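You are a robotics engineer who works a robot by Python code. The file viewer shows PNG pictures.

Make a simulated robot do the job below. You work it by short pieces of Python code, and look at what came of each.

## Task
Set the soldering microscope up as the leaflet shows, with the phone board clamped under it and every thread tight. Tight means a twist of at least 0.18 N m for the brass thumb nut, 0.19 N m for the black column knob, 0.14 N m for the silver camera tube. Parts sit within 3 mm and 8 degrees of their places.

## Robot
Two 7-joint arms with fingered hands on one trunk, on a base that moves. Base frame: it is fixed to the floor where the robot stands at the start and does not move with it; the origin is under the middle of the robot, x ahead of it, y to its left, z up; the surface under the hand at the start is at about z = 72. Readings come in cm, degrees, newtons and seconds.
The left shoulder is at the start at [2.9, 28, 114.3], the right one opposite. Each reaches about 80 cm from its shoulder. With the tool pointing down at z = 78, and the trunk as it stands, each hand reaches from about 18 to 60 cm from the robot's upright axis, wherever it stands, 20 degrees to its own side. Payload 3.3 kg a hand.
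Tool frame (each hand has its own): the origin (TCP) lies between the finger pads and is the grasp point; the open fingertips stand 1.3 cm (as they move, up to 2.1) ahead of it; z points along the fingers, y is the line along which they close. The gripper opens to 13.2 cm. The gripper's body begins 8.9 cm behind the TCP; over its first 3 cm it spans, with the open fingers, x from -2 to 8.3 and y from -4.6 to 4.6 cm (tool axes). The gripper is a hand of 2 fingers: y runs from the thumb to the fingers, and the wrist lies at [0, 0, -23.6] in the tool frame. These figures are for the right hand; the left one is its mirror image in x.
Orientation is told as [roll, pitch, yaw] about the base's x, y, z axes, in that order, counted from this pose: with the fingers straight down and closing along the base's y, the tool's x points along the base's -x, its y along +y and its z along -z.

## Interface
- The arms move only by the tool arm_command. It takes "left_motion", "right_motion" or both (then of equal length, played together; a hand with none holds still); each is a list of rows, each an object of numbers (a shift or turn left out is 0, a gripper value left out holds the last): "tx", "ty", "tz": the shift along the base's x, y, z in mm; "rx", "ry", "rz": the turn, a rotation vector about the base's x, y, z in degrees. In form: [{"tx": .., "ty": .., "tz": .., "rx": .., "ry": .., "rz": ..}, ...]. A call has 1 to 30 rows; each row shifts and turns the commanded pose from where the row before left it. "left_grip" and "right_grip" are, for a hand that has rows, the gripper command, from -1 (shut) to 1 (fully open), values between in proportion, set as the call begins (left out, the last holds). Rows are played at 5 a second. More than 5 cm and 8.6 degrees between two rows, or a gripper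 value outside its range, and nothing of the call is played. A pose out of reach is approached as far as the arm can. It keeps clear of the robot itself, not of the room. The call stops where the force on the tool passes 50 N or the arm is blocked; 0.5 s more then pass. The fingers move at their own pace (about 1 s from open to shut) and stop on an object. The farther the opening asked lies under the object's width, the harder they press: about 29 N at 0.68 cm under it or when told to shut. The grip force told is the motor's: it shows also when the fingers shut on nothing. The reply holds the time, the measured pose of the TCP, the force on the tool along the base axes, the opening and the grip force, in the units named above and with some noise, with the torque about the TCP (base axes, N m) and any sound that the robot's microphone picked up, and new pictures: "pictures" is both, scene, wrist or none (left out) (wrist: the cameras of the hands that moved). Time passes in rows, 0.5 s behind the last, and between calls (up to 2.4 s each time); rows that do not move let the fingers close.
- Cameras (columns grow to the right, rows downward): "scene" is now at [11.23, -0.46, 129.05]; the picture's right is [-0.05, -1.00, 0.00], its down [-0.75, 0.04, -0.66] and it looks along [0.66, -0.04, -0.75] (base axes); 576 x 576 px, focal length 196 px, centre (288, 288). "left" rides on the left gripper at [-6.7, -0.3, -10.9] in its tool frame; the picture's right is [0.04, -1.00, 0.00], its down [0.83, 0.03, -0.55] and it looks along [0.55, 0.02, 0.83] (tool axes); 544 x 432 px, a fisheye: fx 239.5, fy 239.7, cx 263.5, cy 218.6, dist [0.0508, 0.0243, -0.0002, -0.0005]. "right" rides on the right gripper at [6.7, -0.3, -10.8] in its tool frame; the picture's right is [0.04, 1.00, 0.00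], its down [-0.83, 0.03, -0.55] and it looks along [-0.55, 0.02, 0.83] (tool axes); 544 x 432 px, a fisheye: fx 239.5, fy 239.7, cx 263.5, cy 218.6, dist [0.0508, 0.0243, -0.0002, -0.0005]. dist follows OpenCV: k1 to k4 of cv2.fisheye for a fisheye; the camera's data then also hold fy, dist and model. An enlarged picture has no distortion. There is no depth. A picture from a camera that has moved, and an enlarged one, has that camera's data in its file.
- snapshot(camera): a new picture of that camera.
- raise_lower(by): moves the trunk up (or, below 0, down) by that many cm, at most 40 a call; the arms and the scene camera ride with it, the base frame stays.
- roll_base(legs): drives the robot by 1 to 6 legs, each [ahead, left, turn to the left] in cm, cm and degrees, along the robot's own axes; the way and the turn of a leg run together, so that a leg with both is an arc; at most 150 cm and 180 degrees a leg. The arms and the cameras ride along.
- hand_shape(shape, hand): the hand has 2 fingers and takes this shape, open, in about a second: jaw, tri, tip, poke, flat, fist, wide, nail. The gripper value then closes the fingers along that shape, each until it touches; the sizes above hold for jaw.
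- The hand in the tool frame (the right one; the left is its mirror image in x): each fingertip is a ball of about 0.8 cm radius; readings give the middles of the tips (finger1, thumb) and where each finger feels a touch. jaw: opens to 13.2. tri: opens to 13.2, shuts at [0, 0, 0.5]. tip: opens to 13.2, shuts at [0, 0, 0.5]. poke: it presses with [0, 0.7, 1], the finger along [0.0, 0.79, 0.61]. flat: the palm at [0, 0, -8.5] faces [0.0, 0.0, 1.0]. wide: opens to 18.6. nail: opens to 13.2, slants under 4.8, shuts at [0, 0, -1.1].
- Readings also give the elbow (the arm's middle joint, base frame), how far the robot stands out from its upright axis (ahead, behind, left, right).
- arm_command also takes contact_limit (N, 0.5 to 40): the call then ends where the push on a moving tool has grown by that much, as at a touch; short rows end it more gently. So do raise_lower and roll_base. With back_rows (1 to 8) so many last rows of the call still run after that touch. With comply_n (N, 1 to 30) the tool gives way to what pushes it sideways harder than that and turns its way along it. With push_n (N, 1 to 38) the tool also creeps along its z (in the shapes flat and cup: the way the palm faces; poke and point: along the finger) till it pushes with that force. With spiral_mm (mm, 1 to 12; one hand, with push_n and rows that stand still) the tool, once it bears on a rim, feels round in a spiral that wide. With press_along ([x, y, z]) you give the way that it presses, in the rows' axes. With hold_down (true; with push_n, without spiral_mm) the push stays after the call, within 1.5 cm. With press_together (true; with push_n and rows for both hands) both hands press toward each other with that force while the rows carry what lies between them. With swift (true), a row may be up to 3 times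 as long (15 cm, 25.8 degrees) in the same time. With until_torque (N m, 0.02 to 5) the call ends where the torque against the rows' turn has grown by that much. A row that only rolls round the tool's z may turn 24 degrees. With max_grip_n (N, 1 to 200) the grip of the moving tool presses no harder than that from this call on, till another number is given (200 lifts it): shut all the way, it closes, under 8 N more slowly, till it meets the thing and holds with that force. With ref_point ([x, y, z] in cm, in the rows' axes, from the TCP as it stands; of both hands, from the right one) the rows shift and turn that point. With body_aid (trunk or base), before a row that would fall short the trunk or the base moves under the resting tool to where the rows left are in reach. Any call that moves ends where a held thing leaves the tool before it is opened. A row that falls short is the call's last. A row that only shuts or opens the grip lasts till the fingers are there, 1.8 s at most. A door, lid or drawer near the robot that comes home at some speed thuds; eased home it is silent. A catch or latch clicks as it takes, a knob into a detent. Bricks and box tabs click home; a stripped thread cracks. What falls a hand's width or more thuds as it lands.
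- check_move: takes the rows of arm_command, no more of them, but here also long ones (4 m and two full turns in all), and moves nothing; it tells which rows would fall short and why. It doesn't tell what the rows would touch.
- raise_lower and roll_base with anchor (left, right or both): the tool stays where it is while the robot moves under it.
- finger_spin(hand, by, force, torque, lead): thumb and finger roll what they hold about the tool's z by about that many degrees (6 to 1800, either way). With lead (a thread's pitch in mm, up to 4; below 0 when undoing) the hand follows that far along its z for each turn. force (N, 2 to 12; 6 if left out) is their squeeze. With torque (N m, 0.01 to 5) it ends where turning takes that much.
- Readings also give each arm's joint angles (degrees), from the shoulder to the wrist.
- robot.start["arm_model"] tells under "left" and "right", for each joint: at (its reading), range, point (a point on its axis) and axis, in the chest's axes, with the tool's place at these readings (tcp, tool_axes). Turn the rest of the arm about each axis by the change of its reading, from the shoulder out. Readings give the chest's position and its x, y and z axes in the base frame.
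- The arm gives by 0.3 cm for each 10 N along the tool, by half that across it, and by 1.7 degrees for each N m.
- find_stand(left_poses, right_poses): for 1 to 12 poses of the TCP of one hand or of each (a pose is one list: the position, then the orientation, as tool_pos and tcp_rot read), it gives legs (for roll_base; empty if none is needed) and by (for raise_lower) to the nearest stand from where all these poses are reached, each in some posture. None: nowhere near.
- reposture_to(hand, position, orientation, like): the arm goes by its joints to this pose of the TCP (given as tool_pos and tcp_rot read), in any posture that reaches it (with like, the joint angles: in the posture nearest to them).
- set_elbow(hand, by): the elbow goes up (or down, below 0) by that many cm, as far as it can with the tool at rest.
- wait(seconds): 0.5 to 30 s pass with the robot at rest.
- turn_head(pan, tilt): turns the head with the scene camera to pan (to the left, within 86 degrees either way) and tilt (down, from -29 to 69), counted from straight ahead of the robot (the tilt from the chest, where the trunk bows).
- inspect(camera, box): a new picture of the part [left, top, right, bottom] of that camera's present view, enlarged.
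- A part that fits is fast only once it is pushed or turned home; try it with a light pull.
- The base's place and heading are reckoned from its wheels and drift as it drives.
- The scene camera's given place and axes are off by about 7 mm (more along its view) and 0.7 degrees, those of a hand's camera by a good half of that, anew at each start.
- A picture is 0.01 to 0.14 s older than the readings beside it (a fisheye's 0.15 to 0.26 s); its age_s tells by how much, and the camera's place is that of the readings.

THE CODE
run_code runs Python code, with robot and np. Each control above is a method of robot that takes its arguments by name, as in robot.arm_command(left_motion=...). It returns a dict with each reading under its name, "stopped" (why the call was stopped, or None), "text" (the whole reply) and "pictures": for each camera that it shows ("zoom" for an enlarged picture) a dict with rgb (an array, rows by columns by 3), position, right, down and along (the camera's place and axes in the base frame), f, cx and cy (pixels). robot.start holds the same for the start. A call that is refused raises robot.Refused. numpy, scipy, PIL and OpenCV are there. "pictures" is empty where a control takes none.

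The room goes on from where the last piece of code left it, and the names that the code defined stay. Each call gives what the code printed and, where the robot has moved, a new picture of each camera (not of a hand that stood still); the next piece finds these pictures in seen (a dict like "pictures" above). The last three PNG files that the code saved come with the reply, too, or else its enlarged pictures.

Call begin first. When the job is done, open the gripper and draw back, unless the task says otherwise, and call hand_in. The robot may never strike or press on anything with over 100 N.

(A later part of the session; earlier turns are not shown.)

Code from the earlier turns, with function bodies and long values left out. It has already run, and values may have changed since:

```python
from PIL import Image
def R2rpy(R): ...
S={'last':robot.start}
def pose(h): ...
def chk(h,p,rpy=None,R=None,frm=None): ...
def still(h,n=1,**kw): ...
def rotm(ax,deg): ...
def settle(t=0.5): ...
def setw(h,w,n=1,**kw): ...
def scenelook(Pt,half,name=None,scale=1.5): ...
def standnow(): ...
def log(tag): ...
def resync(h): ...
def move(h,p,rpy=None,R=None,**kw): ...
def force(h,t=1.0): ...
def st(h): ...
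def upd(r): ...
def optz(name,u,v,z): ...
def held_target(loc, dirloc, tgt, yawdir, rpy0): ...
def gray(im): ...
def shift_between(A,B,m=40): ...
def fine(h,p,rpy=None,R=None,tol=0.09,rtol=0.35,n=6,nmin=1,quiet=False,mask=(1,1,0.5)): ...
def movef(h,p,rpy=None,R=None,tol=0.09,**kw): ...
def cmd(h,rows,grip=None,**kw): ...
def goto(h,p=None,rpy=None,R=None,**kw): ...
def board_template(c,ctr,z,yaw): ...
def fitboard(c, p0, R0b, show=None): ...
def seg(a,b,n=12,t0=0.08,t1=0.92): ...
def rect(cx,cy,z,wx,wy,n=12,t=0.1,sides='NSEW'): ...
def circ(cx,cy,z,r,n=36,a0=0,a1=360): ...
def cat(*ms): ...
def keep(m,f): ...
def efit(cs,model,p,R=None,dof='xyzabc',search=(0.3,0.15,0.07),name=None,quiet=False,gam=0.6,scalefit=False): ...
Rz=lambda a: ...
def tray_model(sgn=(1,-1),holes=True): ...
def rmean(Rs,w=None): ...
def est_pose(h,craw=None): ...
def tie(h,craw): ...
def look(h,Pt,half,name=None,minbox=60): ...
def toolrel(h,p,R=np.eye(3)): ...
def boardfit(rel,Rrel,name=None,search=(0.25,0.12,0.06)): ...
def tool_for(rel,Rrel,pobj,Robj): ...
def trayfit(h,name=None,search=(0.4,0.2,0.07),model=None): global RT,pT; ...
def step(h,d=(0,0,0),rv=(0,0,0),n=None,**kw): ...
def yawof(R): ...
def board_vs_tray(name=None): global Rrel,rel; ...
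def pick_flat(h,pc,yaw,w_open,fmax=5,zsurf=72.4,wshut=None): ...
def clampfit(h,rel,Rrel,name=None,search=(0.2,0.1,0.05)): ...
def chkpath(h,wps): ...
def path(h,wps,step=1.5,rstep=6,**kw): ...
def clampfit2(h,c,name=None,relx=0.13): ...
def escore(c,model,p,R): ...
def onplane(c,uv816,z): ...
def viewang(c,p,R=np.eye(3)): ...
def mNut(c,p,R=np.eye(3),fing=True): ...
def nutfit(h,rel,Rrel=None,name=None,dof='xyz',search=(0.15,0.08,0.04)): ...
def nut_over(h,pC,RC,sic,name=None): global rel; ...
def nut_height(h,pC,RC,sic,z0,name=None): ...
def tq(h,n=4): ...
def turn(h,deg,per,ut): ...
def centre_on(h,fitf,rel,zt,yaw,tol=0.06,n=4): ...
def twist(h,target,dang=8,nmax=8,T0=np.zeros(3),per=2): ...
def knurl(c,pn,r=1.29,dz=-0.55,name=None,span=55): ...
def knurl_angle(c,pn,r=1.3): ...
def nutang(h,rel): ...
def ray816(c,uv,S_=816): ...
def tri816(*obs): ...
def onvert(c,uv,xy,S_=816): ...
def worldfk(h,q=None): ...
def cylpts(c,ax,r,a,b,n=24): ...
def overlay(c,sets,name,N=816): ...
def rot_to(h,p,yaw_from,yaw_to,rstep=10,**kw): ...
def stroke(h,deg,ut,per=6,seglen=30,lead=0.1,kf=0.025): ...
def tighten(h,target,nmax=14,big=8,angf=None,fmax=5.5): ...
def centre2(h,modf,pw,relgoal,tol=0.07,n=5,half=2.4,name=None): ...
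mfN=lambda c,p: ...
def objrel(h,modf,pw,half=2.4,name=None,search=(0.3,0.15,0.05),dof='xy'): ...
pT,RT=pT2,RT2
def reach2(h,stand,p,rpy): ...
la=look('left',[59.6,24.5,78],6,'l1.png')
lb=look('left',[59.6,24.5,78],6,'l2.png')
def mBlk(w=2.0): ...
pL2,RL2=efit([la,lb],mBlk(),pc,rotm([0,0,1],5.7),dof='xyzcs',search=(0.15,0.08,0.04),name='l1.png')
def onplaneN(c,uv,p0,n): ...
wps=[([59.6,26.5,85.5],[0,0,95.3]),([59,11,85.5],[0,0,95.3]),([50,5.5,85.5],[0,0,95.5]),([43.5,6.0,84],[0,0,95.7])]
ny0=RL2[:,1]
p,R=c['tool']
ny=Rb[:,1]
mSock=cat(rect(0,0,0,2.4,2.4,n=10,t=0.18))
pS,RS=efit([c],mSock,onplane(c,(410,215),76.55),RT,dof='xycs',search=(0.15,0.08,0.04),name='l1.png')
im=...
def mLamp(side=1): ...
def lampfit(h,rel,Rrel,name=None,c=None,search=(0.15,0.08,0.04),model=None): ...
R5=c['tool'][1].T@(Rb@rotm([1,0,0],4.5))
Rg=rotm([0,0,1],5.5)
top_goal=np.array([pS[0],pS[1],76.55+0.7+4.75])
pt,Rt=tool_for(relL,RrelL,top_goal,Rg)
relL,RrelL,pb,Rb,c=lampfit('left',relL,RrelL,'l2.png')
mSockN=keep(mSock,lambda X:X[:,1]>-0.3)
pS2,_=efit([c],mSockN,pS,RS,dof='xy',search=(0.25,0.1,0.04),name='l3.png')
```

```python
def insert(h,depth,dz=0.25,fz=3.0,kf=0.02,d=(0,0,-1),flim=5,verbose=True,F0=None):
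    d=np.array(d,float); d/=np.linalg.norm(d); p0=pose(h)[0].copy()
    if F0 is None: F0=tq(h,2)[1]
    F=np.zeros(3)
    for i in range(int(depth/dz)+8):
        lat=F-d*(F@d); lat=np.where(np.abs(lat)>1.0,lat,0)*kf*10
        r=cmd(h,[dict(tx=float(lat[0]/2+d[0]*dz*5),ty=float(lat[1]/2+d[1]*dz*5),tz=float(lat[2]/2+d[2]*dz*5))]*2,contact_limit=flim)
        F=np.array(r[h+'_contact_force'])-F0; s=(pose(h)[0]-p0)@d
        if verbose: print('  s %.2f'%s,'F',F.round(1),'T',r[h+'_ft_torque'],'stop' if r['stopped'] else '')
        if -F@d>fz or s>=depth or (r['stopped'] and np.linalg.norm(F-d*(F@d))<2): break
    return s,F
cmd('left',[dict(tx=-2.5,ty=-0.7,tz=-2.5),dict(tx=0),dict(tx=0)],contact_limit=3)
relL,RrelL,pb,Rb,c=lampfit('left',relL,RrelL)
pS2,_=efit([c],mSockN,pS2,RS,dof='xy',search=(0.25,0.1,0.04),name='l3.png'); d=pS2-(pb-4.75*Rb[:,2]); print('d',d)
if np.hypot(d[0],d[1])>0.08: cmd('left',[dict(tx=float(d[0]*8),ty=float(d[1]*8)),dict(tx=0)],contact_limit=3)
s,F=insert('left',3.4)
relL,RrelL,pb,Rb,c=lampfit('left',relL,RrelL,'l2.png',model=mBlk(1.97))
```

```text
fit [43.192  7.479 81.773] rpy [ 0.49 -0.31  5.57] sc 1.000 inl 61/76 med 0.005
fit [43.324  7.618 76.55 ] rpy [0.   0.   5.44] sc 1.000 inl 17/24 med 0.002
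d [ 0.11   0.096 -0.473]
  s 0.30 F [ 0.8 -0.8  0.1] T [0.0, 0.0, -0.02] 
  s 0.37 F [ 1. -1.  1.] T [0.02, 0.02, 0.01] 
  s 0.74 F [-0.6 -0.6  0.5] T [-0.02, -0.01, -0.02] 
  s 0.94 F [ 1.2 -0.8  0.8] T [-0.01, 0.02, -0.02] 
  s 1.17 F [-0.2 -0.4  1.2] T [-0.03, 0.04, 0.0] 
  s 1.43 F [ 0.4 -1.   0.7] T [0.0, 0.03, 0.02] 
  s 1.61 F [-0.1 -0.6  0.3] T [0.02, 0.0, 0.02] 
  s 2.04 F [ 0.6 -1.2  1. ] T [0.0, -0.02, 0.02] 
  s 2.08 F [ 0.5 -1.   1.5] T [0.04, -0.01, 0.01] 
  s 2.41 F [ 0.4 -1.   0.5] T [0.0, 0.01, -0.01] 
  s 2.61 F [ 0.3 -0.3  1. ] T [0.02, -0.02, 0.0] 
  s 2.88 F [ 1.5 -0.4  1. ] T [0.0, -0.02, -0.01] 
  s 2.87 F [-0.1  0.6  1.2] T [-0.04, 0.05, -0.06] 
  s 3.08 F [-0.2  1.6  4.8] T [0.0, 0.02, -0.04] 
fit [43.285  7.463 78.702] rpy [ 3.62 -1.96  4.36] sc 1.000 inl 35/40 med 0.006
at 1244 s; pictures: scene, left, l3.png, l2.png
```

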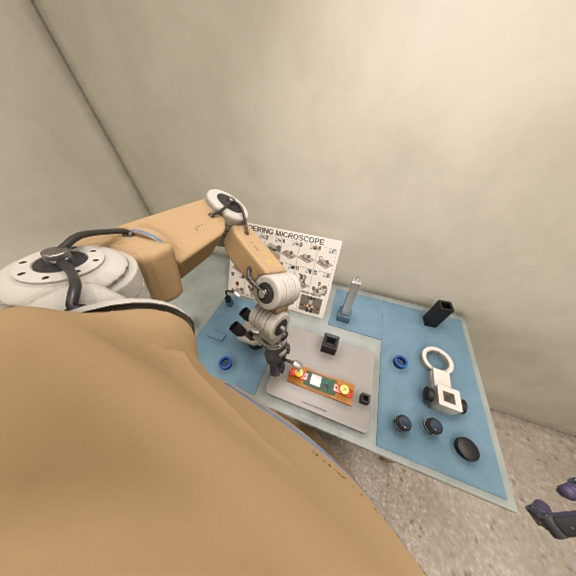

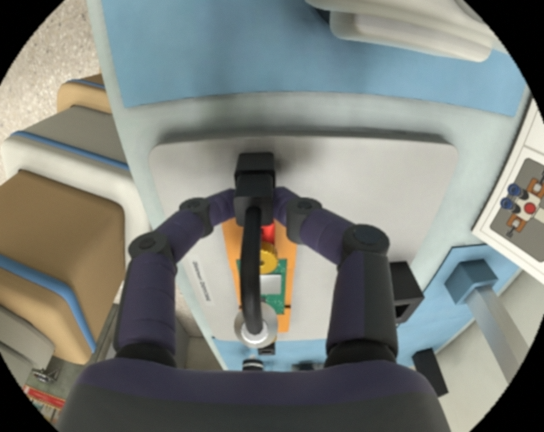

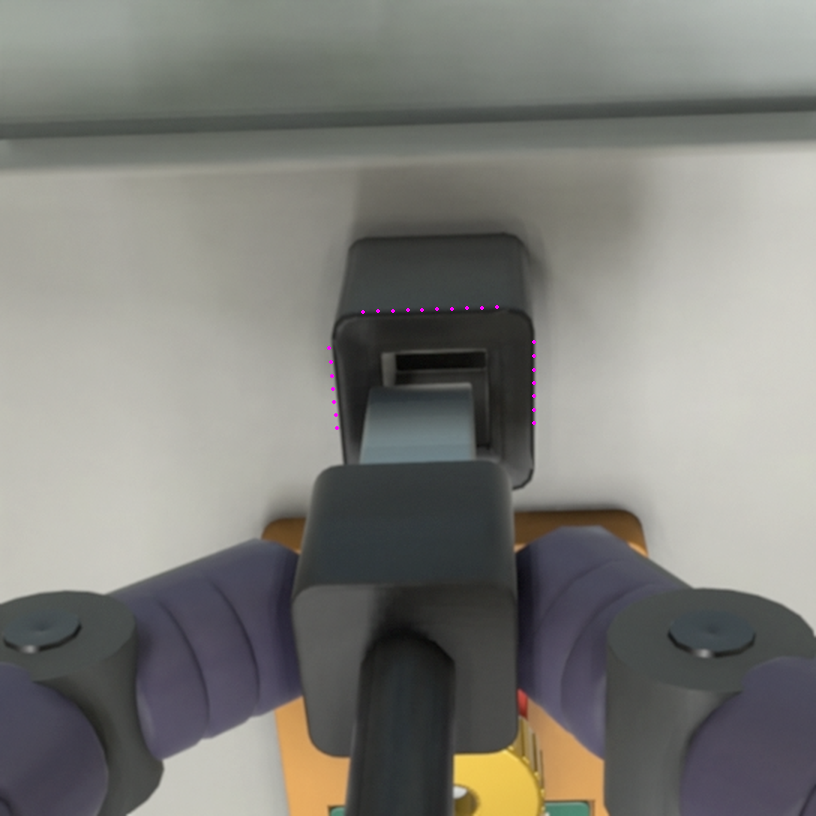

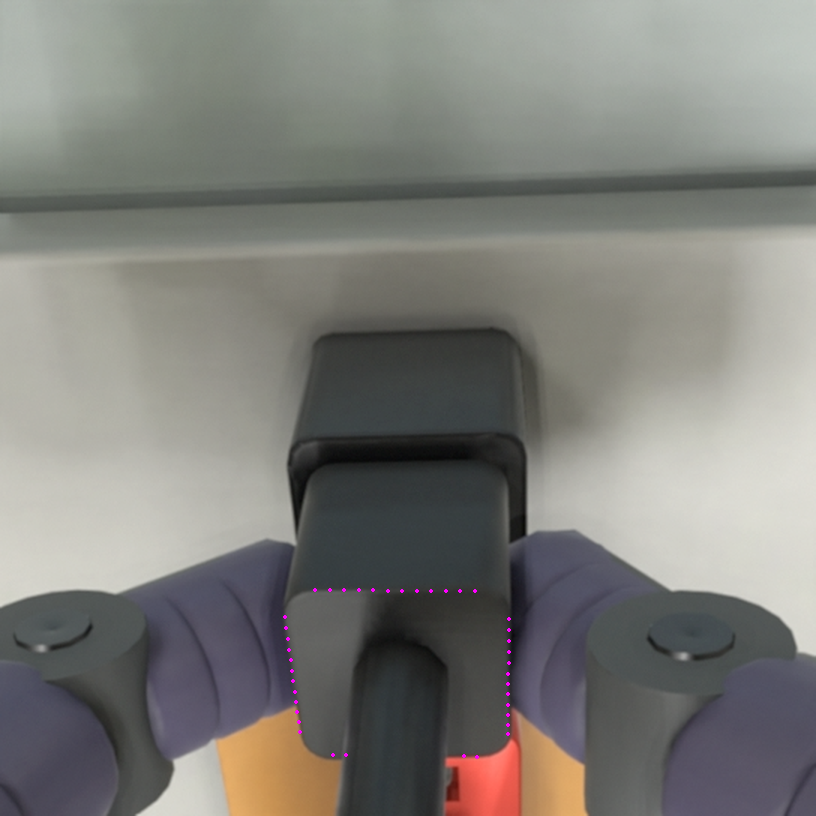

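```python
z0=pose('left')[0][2]
r=still('left',8,push_n=8,press_along=[0,0,-1]); st('left'); print(z0-pose('left')[0][2])
relL,RrelL,pb,Rb,c=lampfit('left',relL,RrelL,model=mBlk(1.97))
step('left',(0,0,0.2),n=1)
setw('left',3.6,3)
step('left',(0,0,3.0),n=6,contact_limit=3); settle()
c=look('left',[43.3,7.0,78],4.0); pb,Rb=efit([c],mBlk(1.97),[43.3,7.5,78.75],Rg,dof='xyzc',search=(0.2,0.1,0.04),name='l2.png')
move('left',[43.5,7.3,87],[0,0,95.7],step=1.0,contact_limit=3); settle()
z=scenelook([43.5,5,79],6,'s1.png',816/576)
```

```text
left pos [43.39, 7.28, 77.88] rot [0.4, 4.8, 95.6] F [-0.6, 2.7, 6.6] T [0.0, 0.08, -0.01] w 1.47 gf 20.4 stop: None
   tips [[-0.03, 1.36, 0.34], [0.01, -1.24, 0.36]] touch [[-0.02, 1.15, 0.35], [0.0, -0.87, 0.35]] sound None
0.04000000000000625
fit [43.297  7.398 78.657] rpy [ 2.81 -0.38  4.33] sc 1.000 inl 35/40 med 0.005
fit [43.258  7.45  78.878] rpy [0.   0.   5.24] sc 1.000 inl 36/40 med 0.004
at 1254 s; pictures: scene, left, l2.png, s1.png
```

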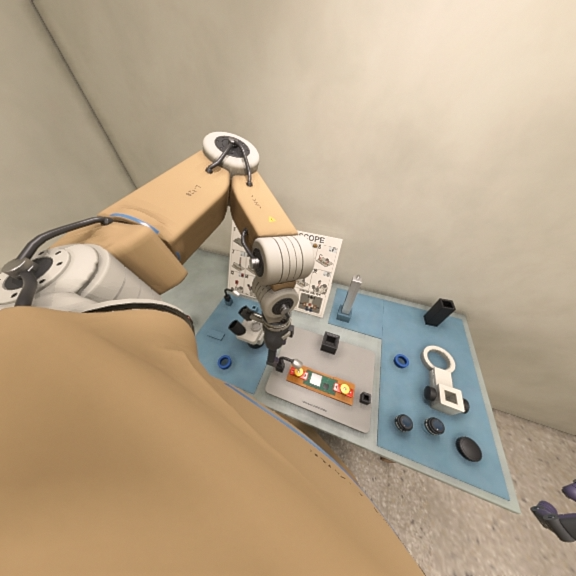

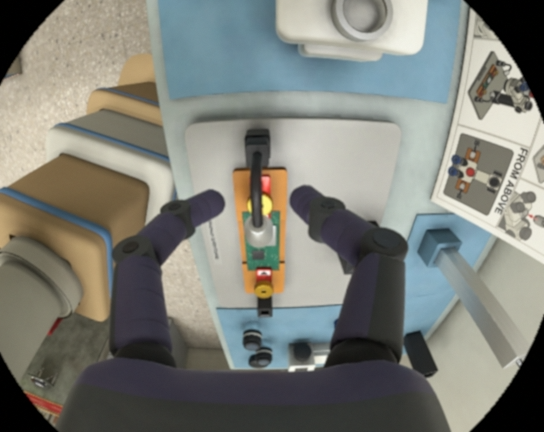

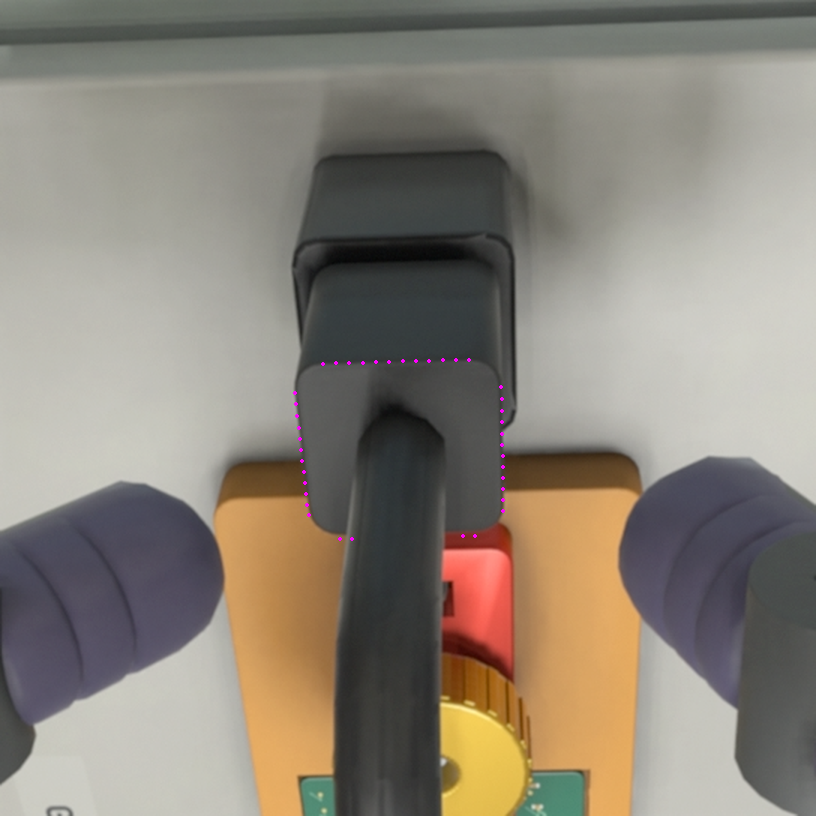

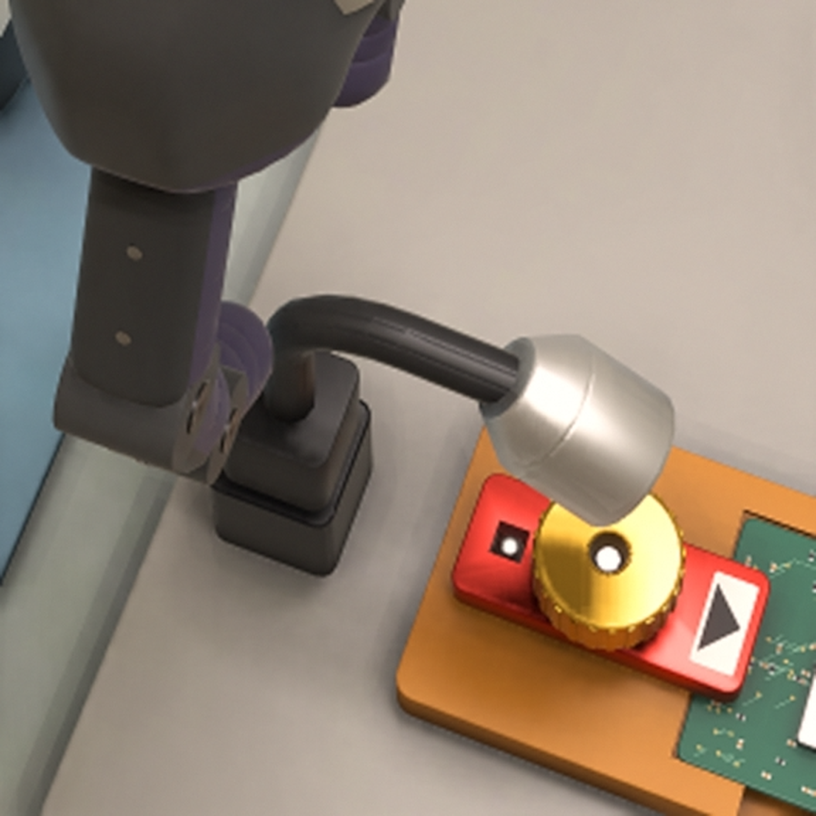

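```python
path('left',[([48,8,90],[0,0,95.7]),([57,14,90],[0,0,95.7]),([58.2,38.8,88],[0,0,95.7])],step=2.5); settle()
c=look('left',[58.1,37,78],5)
pL1,RL1=efit([c],mBlk(1.97),[58.05,38.5,77.26],RL2,dof='xyc',search=(0.5,0.25,0.1,0.04),name='l1.png')
wps=[([58.3,38.3,85.5],[0,0,95.5]),([59.5,26,85.5],[0,0,95.5]),([59,11,85.5],[0,0,100]),([55,-3,86],[0,0,150]),([50,-12,85],[0,0,215]),([45.9,-16.2,84],[0,0,275.7])]
print(chkpath('left',[([58.1,38.3,76.7],[0,0,95.5])]+wps+[([45.8,-17.8,82],[0,0,275.7]),([45.8,-17.8,77.8],[0.5,4.9,275.7])]))
```

```text
fit [58.064 38.396 77.26 ] rpy [0.   0.   6.15] sc 1.000 inl 34/40 med 0.003
(20, 'left hand would fall short: row 17, 18, 19, 20 (row 17: joint 5, 7 at its end (1 is at the shoulder); short by 1.3 cm and 14.0 degrees; the last pose is in reach with the trunk moved by -5.0 cm; with body_aid the robot looks for a place from which the rows are in reach)\nleft fingertips at the last pose, as now bent (base frame): [[48.5, -17.5, 77.3], [43.3, -18.0, 77.3]]')
at 1259 s; pictures: scene, left, l1.png
```

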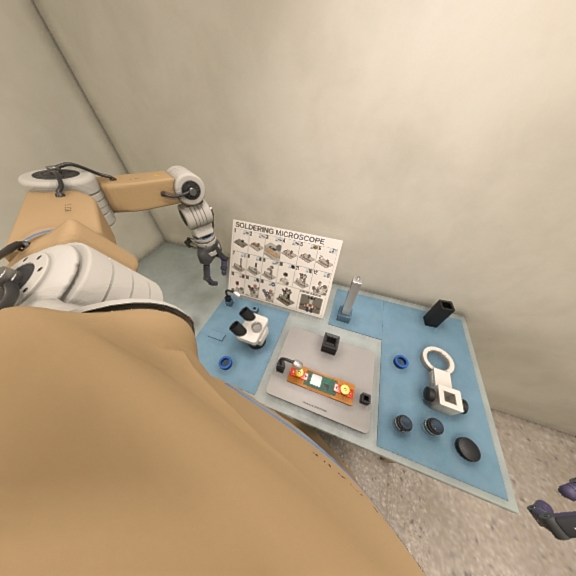

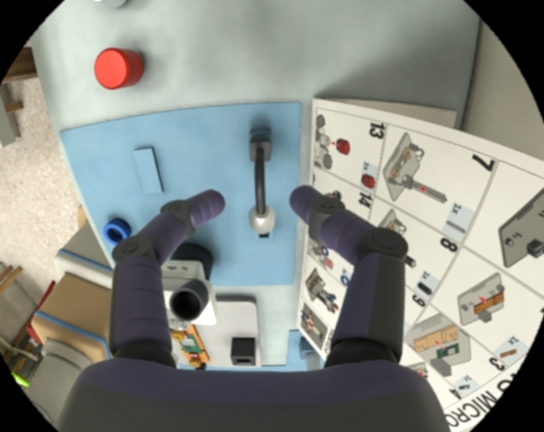

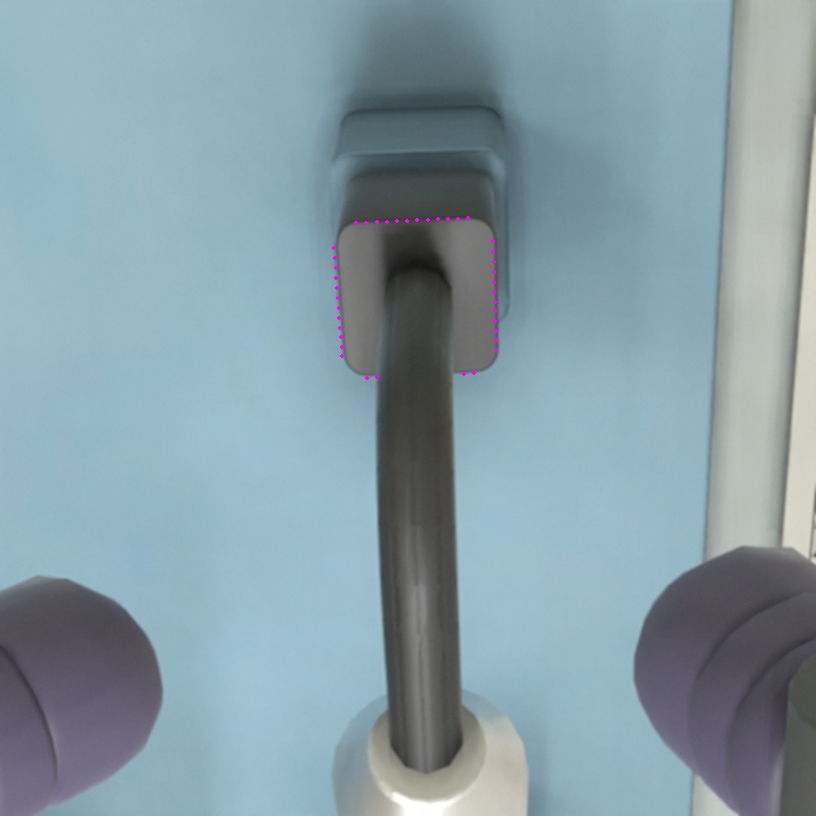

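```python
print(S['last']['left_joint angles'],S['last']['chest position'])
r=robot.find_stand(left_poses=[[45.8,-17.8,84,0,0,-84.3],[45.8,-17.8,77.8,0.5,4.9,-84.3],[45.8,-17.8,81,0.5,4.9,-84.3]]); print(r['text'])
base=[([58.1,38.3,76.7],[0,0,95.5])]+wps[:3]
for tail in ([([55,-3,86],[0,0,150]),([45.9,-16.2,84],[0,0,200])],
             [([55,-3,86],[0,0,150]),([45.9,-16.2,84],[0,0,200]),([45.9,-16.2,84],[0,0,260])],
             [([55,-3,86],[0,0,150]),([45.9,-16.2,84],[0,0,200]),([45.9,-16.2,84],[0,0,275.7])],
             [([55,-3,86],[0,0,150]),([45.9,-16.2,84],[0,0,200]),([45.8,-17.8,78],[0,0,200])],
             [([55,-3,86],[0,0,150]),([45.9,-16.2,84],[0,0,200]),([45.9,-16.2,84],[0.5,4.9,275.7])]):
    print(chkpath('left',base+tail)[1][:230])
```

```text
[111.8, 89.1, -119.0, 94.8, -81.5, -0.5, -59.3] [15.15, -7.67, 122.03]
legs: [[0.0, 0.0, -15.0]]
by: 0.0
every row is in reach
left fingertips at the last pose, as now bent (base frame): [[46.9, -18.6, 83.4], [45.2, -13.7, 83.5]]
left hand would fall short: row 17 (row 17: joint 5, 7 at its end (1 is at the shoulder); short by 0.1 cm and 15.0 degrees; another posture of the arm reaches the last pose; with body_aid the robot looks for a place from which the
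left hand would fall short: row 16, 17 (row 16: joint 5, 7 at its end (1 is at the shoulder); short by 0.1 cm and 11.0 degrees; another posture of the arm reaches the last pose; with body_aid the robot looks for a place from which
every row is in reach
left fingertips at the last pose, as now bent (base frame): [[46.8, -20.2, 77.4], [45.1, -15.3, 77.5]]
left hand would fall short: row 16, 17 (row 16: joint 5, 7 at its end (1 is at the shoulder); short by 0.1 cm and 11.0 degrees; another posture of the arm reaches the last pose; with body_aid the robot looks for a place from which
at 1259 s; pictures: scene
```

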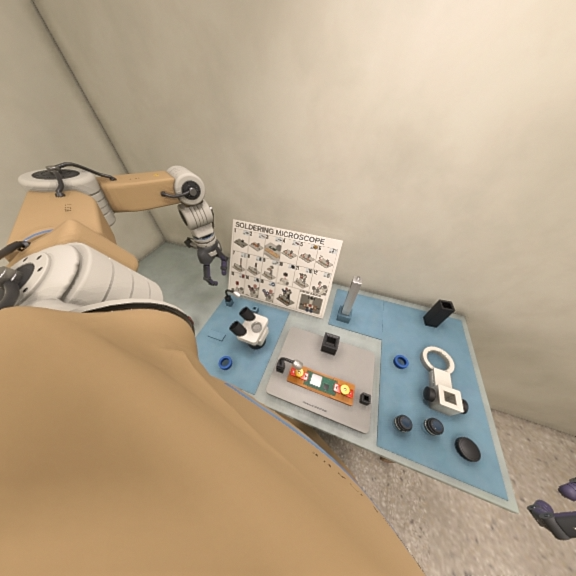

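```python
path('left',[([59,26,88],[0,0,95.5]),([59,11,87],[0,0,100]),([55,-3,86],[0,0,150]),([45.9,-16.2,84],[0,0,200])],step=3,rstep=8); print(S['last']['left_joint angles'],S['last']['left_elbow'])
print(chk('left',[45.9,-16.2,84],[0,0,275.7])[:250])
r=upd(robot.set_elbow(hand='left',by=6)); print(r['left_joint angles'],r['left_elbow']); resync('left')
print(chk('left',[45.9,-16.2,84],[0,0,275.7])[:250])
```

```text
[89.0, -8.0, -109.5, 85.9, -71.0, -0.6, 133.2] [50.69, 2.15, 121.35]
left hand would fall short: row 3, 4 (row 3: joint 5, 7 at its end (1 is at the shoulder); short by 0.2 cm and 9.0 degrees; another posture of the arm reaches the last pose; with body_aid the robot looks for a place from which the rows are in reach)

[102.2, -14.3, -127.7, 90.5, -49.7, 10.5, 144.0] [48.93, 0.33, 126.68]
left hand would fall short: row 3, 4 (row 3: joint 5, 7 at its end (1 is at the shoulder); short by 0.2 cm and 9.0 degrees; another posture of the arm reaches the last pose; with body_aid the robot looks for a place from which the rows are in reach)
at 1267 s; pictures: scene, left
```

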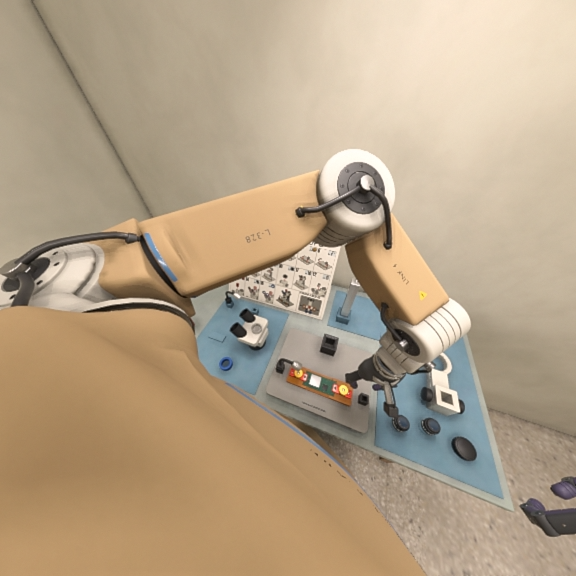

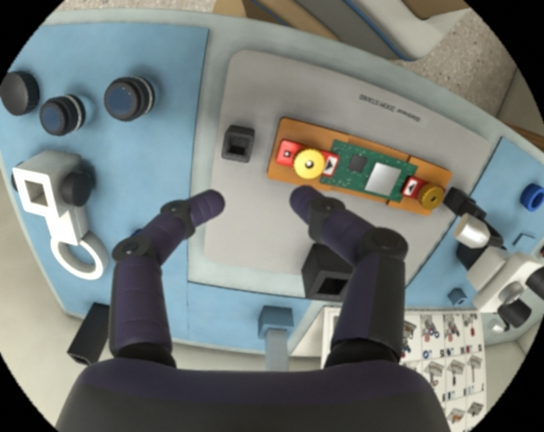

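```python
path('left',[([45.9,-16.2,84],[0,0,110]),([45.9,-16.2,84],[0,0,10]),([45.9,-16.2,84],[0,0,-84.3])],rstep=8.5); settle(); print(S['last']['left_joint angles'])
print(chkpath('left',[([45.8,-17.8,82],[0,4.9,-84.3]),([45.8,-17.8,77.8],[0.5,4.9,-84.3])])[1][:200])
c=look('left',[45.8,-17.8,76.5],4)
pSR,RSR=efit([c],mSock,[45.75,-17.7,76.55],rotm([0,0,1],185.5),dof='xyc',search=(0.4,0.2,0.08,0.04),name='l1.png')
path('left',[([50,-12,86],[0,0,-20]),([55,-3,86],[0,0,50]),([59,11,87],[0,0,95.7]),([59,26,88],[0,0,95.7]),([58.1,38.4,86],[0,0,96])],step=3,rstep=8)
setw('left',3.2,2)
move('left',[58.1,38.3,79.2],[0,0,96],step=0.7,contact_limit=2.5); settle()
c=look('left',pL1,3.5); pL1b,RL1b=efit([c],mBlk(1.97),pL1,RL1,dof='xyc',search=(0.25,0.1,0.04),name='l2.png'); print(toolrel('left',pL1b)[0]); st('left')
```

```text
[100.9, -14.3, -125.8, 89.8, -52.1, 9.4, -140.6]
left hand would fall short: row 2 (row 2: the arm would meet the robot's body; short by 3.9 cm and 0.0 degrees; the last pose is in reach with the trunk moved by -5.0 cm; with body_aid the robot looks
fit [ 45.614 -17.905  76.55 ] rpy [   0.      0.   -174.52] sc 1.000 inl 40/40 med 0.002
fit [58.072 38.378 77.26 ] rpy [0.   0.   5.23] sc 1.000 inl 32/40 med 0.004
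[ 0.027 -0.068  1.867]
left pos [57.91, 38.38, 79.07] rot [0.1, 0.0, 96.2] F [-0.4, -0.5, -0.5] T [0.04, 0.03, -0.01] w 3.12 gf 0.1 stop: None
   tips [[-0.04, 2.4, 0.52], [0.01, -2.4, 0.48]] touch None sound None
at 1289 s; pictures: scene, left, l1.png, l2.png
```

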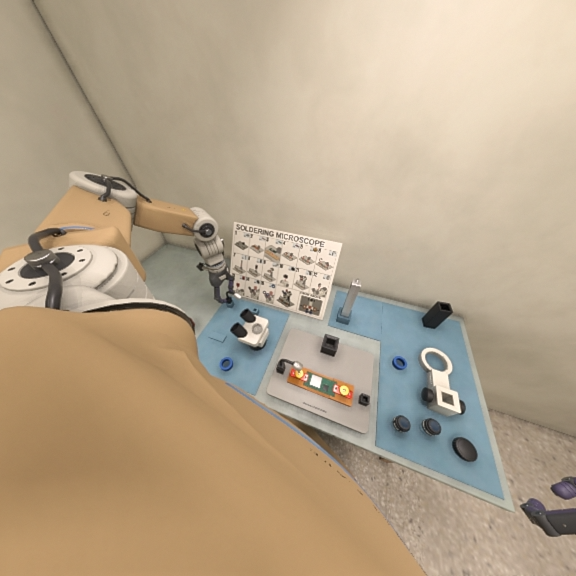

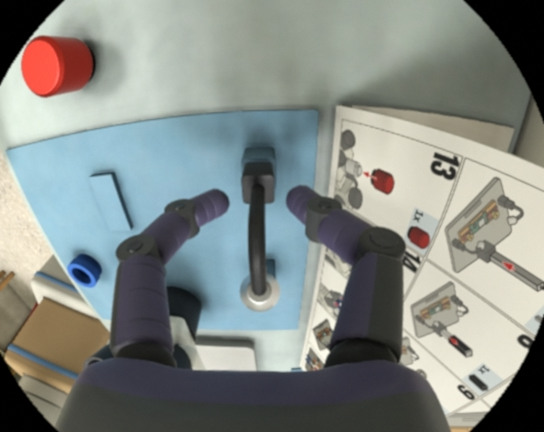

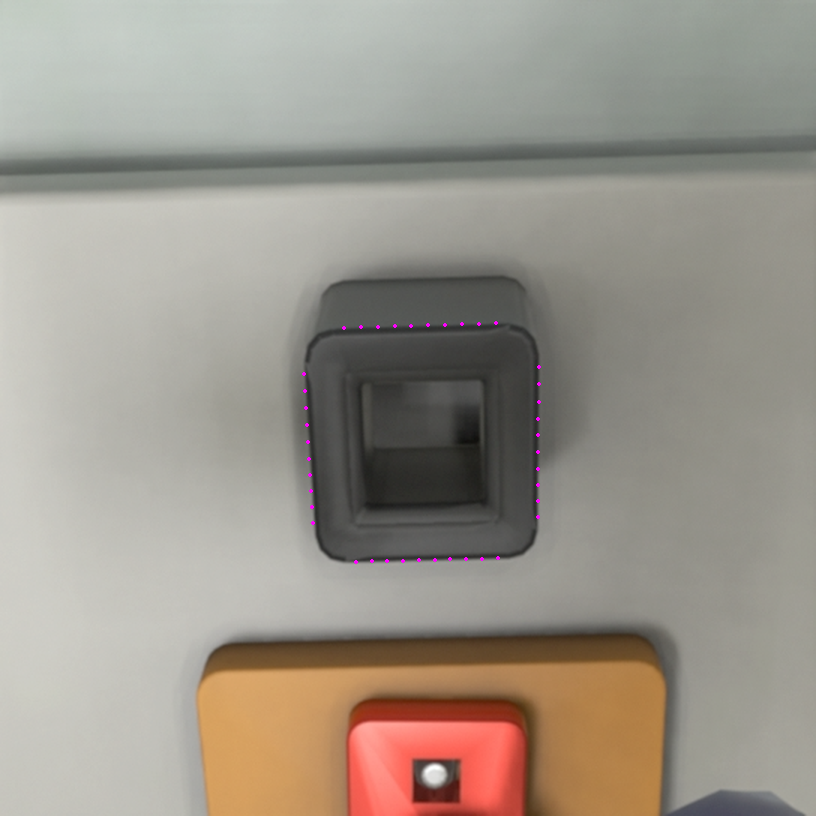

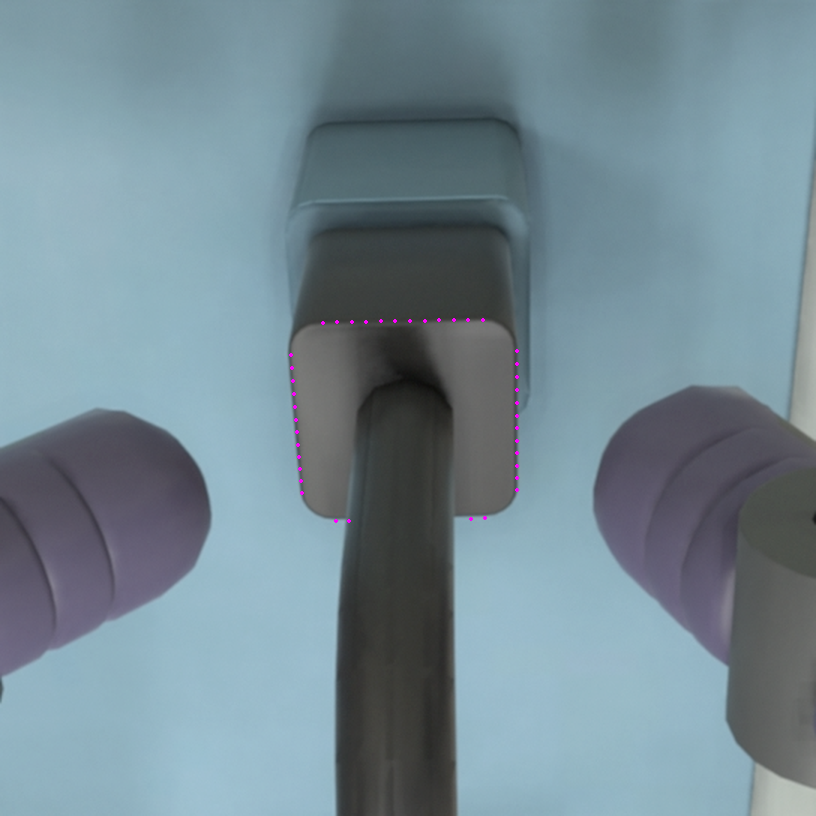

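```python
move('left',[58.08,38.2,76.75],[0,0,95.5],step=0.35,contact_limit=2.5); settle(); st('left')
c=look('left',pL1,3.5); pL1b,RL1b=efit([c],mBlk(1.97),pL1b,RL1b,dof='xyc',search=(0.25,0.1,0.04)); rr=toolrel('left',pL1b)[0]; print(rr)
assert abs(rr[1])<0.3 and abs(rr[0])<0.4
cmd('left',[dict(tx=0)]*5,grip=-1,max_grip_n=22); st('left')
r=cmd('left',[dict(tz=2.0)]*18,contact_limit=6); assert not r['stopped']
path('left',[([58.3,38.3,86],[0,0,95.5])],step=0.8)
path('left',[([59.5,26,86],[0,0,95.5]),([59,11,86],[0,0,92]),([55,-3,86.5],[0,0,50]),([51,-11,86],[0,0,-15])],step=1.5,rstep=5)
r=upd(robot.raise_lower(by=-6,anchor='left')); resync('left'); resync('right'); print(r['chest position'],r['left_tool_pos'],r['stopped'])
path('left',[([45.9,-16.2,84],[0,0,-84.3])],step=1.0,rstep=5); settle(); st('left'); print(S['last']['left_joint angles'])
print(chkpath('left',[([45.7,-17.9,82],[0,4.9,-84.3]),([45.7,-17.9,77.6],[0.5,4.9,-84.3])])[1][:200])
relL,RrelL,pb,Rb,c=lampfit('left',np.array([-0.09,0.04,-0.7]),R5,'l2.png')
pSR,RSR=efit([c],mSock,pSR,RSR,dof='xyc',search=(0.4,0.2,0.08,0.04),name='l1.png')
```

```text
left pos [57.96, 38.29, 76.85] rot [0.3, -0.1, 95.8] F [0.0, 0.0, 0.4] T [-0.01, 0.0, -0.01] w 3.12 gf 0.1 stop: None
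   tips [[-0.04, 2.4, 0.52], [0.01, -2.4, 0.48]] touch None sound None
fit [58.1   38.334 77.26 ] rpy [0.   0.   5.12] sc 1.000 inl 33/40 med 0.005
[-0.048 -0.123 -0.449]
left pos [57.85, 38.36, 76.83] rot [0.3, -0.1, 95.8] F [1.0, 0.5, -0.8] T [-0.01, -0.02, 0.01] w 1.67 gf 22.3 stop: None
   tips [[0.01, 1.52, 0.44], [-0.01, -1.47, 0.43]] touch [[0.0, 1.02, 0.36], [0.02, -1.08, 0.41]] sound None
[15.52, -8.03, 118.16] [50.92, -10.9, 86.0] None
left pos [45.88, -16.46, 84.04] rot [0.1, 0.1, -84.4] F [-0.1, 0.3, -1.0] T [-0.05, 0.01, 0.02] w 1.65 gf 22.2 stop: None
   tips [[0.01, 1.52, 0.44], [-0.01, -1.47, 0.43]] touch [[0.0, 1.01, 0.47], [-0.06, -1.01, 0.42]] sound None
[105.1, -10.1, -115.8, 94.0, -61.1, 11.2, -141.2]
every row is in reach
left fingertips at the last pose, as now bent (base frame): [[47.3, -17.6, 77.2], [44.3, -17.9, 77.2]]
fit [ 45.877 -16.395  84.582] rpy [   4.57   -1.57 -174.19] sc 1.000 inl 57/76 med 0.005
fit [ 45.689 -17.966  76.55 ] rpy [   0.      0.   -174.52] sc 1.000 inl 40/40 med 0.005
at 1315 s; pictures: scene, right, left, l2.png, l1.png
```

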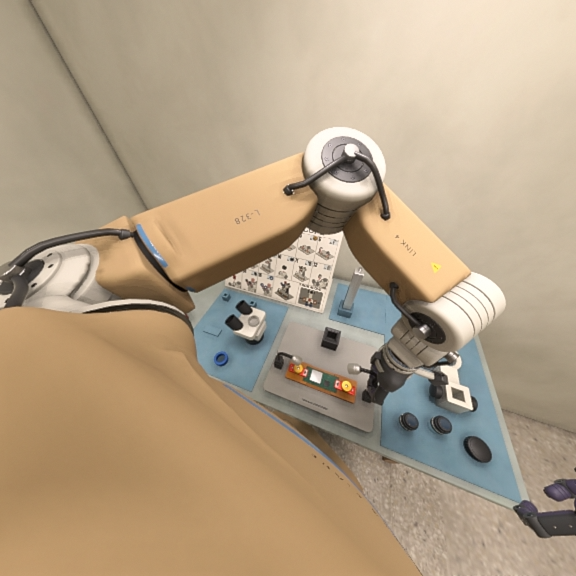

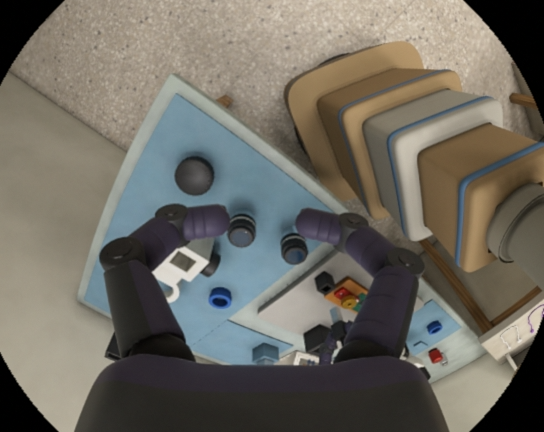

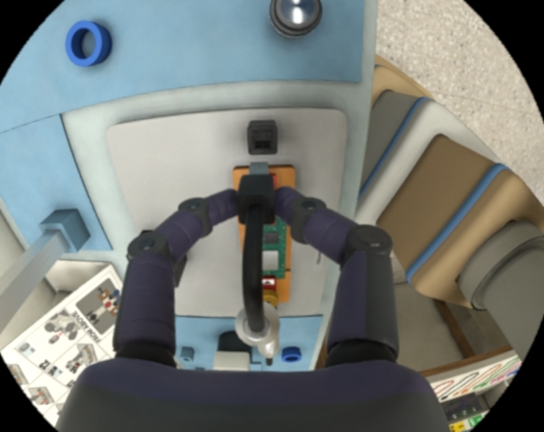

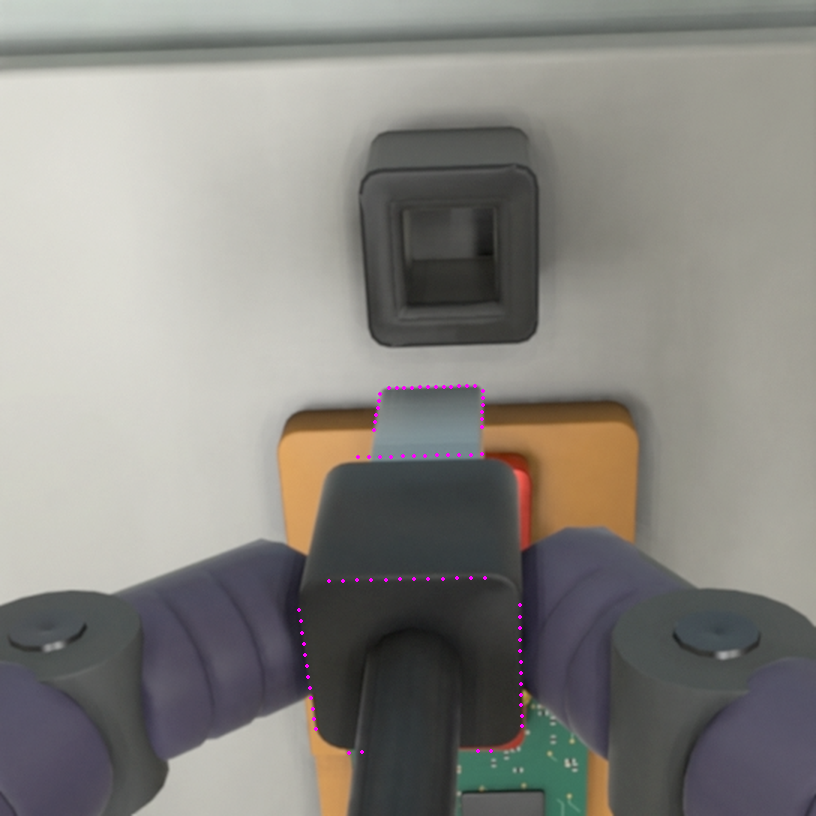

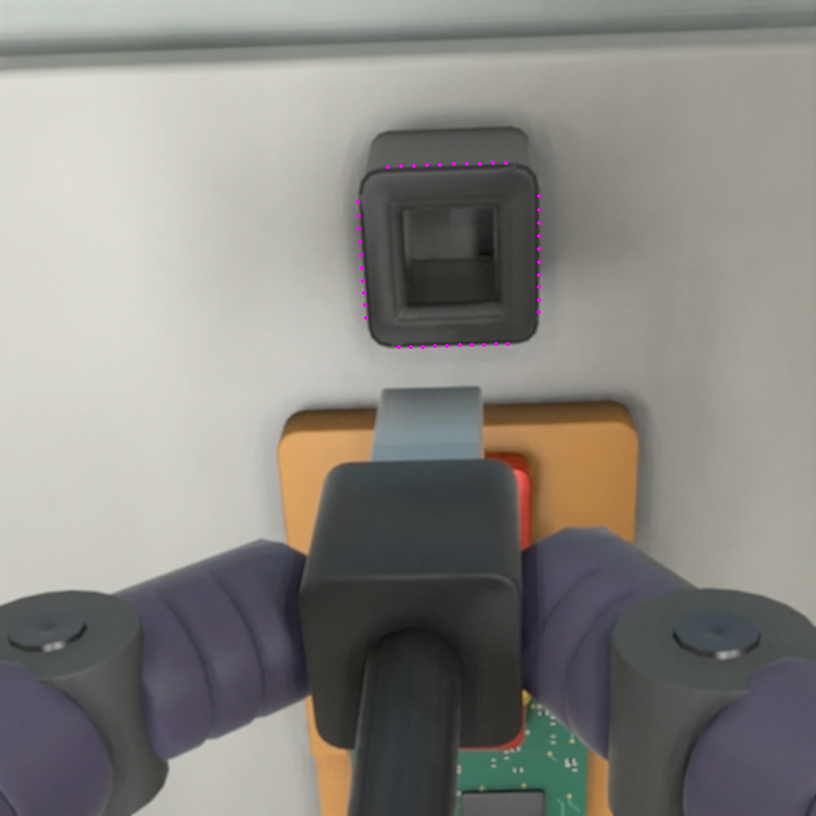

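```python
Rg2=rotm([0,0,1],185.5); top_goal=np.array([pSR[0],pSR[1],76.55+0.6+4.75])
pt,Rt=tool_for(relL,RrelL,top_goal,Rg2); print(pt,R2rpy(Rt))
move('left',pt,R=Rt,step=0.5,contact_limit=3)
pS2=pSR.copy()
for i in range(3):
    relL,RrelL,pb,Rb,c=lampfit('left',relL,RrelL)
    pS2,_=efit([c],mSockN,pS2,RSR,dof='xy',search=(0.25,0.1,0.04),name='l3.png'); d=pS2-(pb-4.75*Rb[:,2]); print('d',d)
    if np.hypot(d[0],d[1])<0.1: break
    cmd('left',[dict(tx=float(d[0]*7),ty=float(d[1]*7),tz=-1),dict(tx=0),dict(tx=0)],contact_limit=3)
s,F=insert('left',3.5)
relL,RrelL,pb,Rb,c=lampfit('left',relL,RrelL,'l2.png',model=mBlk(1.97))
```

```text
[ 45.693 -17.92   81.346] [  1.575   4.69  -84.635]
fit [ 45.617 -17.92   81.904] rpy [   0.59   -0.11 -174.87] sc 1.000 inl 60/76 med 0.003
fit [ 45.658 -17.923  76.55 ] rpy [   0.      0.   -174.52] sc 1.000 inl 23/24 med 0.002
d [ 0.045  0.047 -0.604]
  s 0.34 F [-0.6  0.2  0.2] T [-0.01, -0.02, -0.01] 
  s 0.51 F [-0.8  0.2  0.2] T [0.01, -0.02, -0.01] 
  s 0.76 F [-1.3 -2.2 -0.4] T [0.0, 0.04, 0.02] 
  s 1.05 F [-1.5  0.2 -0.2] T [0.02, 0.09, 0.01] 
  s 1.30 F [-1.6 -0.1  0.8] T [-0.01, 0.0, 0.0] 
  s 1.58 F [-1.1 -0.4  1.2] T [0.01, 0.01, 0.0] 
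  s 1.69 F [-1.9 -1.2  0.4] T [-0.01, 0.02, -0.01] 
  s 1.89 F [-2.1 -0.2  1. ] T [0.01, 0.03, 0.03] 
  s 2.29 F [-0.7  1.   0.8] T [0.0, 0.05, 0.03] 
  s 2.47 F [-1.4  1.2 -0.2] T [0.01, 0.04, 0.01] 
  s 2.59 F [-1.7  4.  -0.1] T [0.04, 0.0, -0.01] 
  s 2.90 F [1.9 0.6 1.5] T [0.01, -0.04, 0.0] 
  s 3.28 F [ 0.5 -1.   0.8] T [0.02, -0.01, -0.01] 
  s 3.28 F [ 1.  -0.2  5.2] T [0.01, 0.0, 0.0] 
fit [ 45.548 -17.946  78.633] rpy [   2.46    0.49 -174.65] sc 1.000 inl 39/40 med 0.002
at 1331 s; pictures: scene, left, l3.png, l2.png
```

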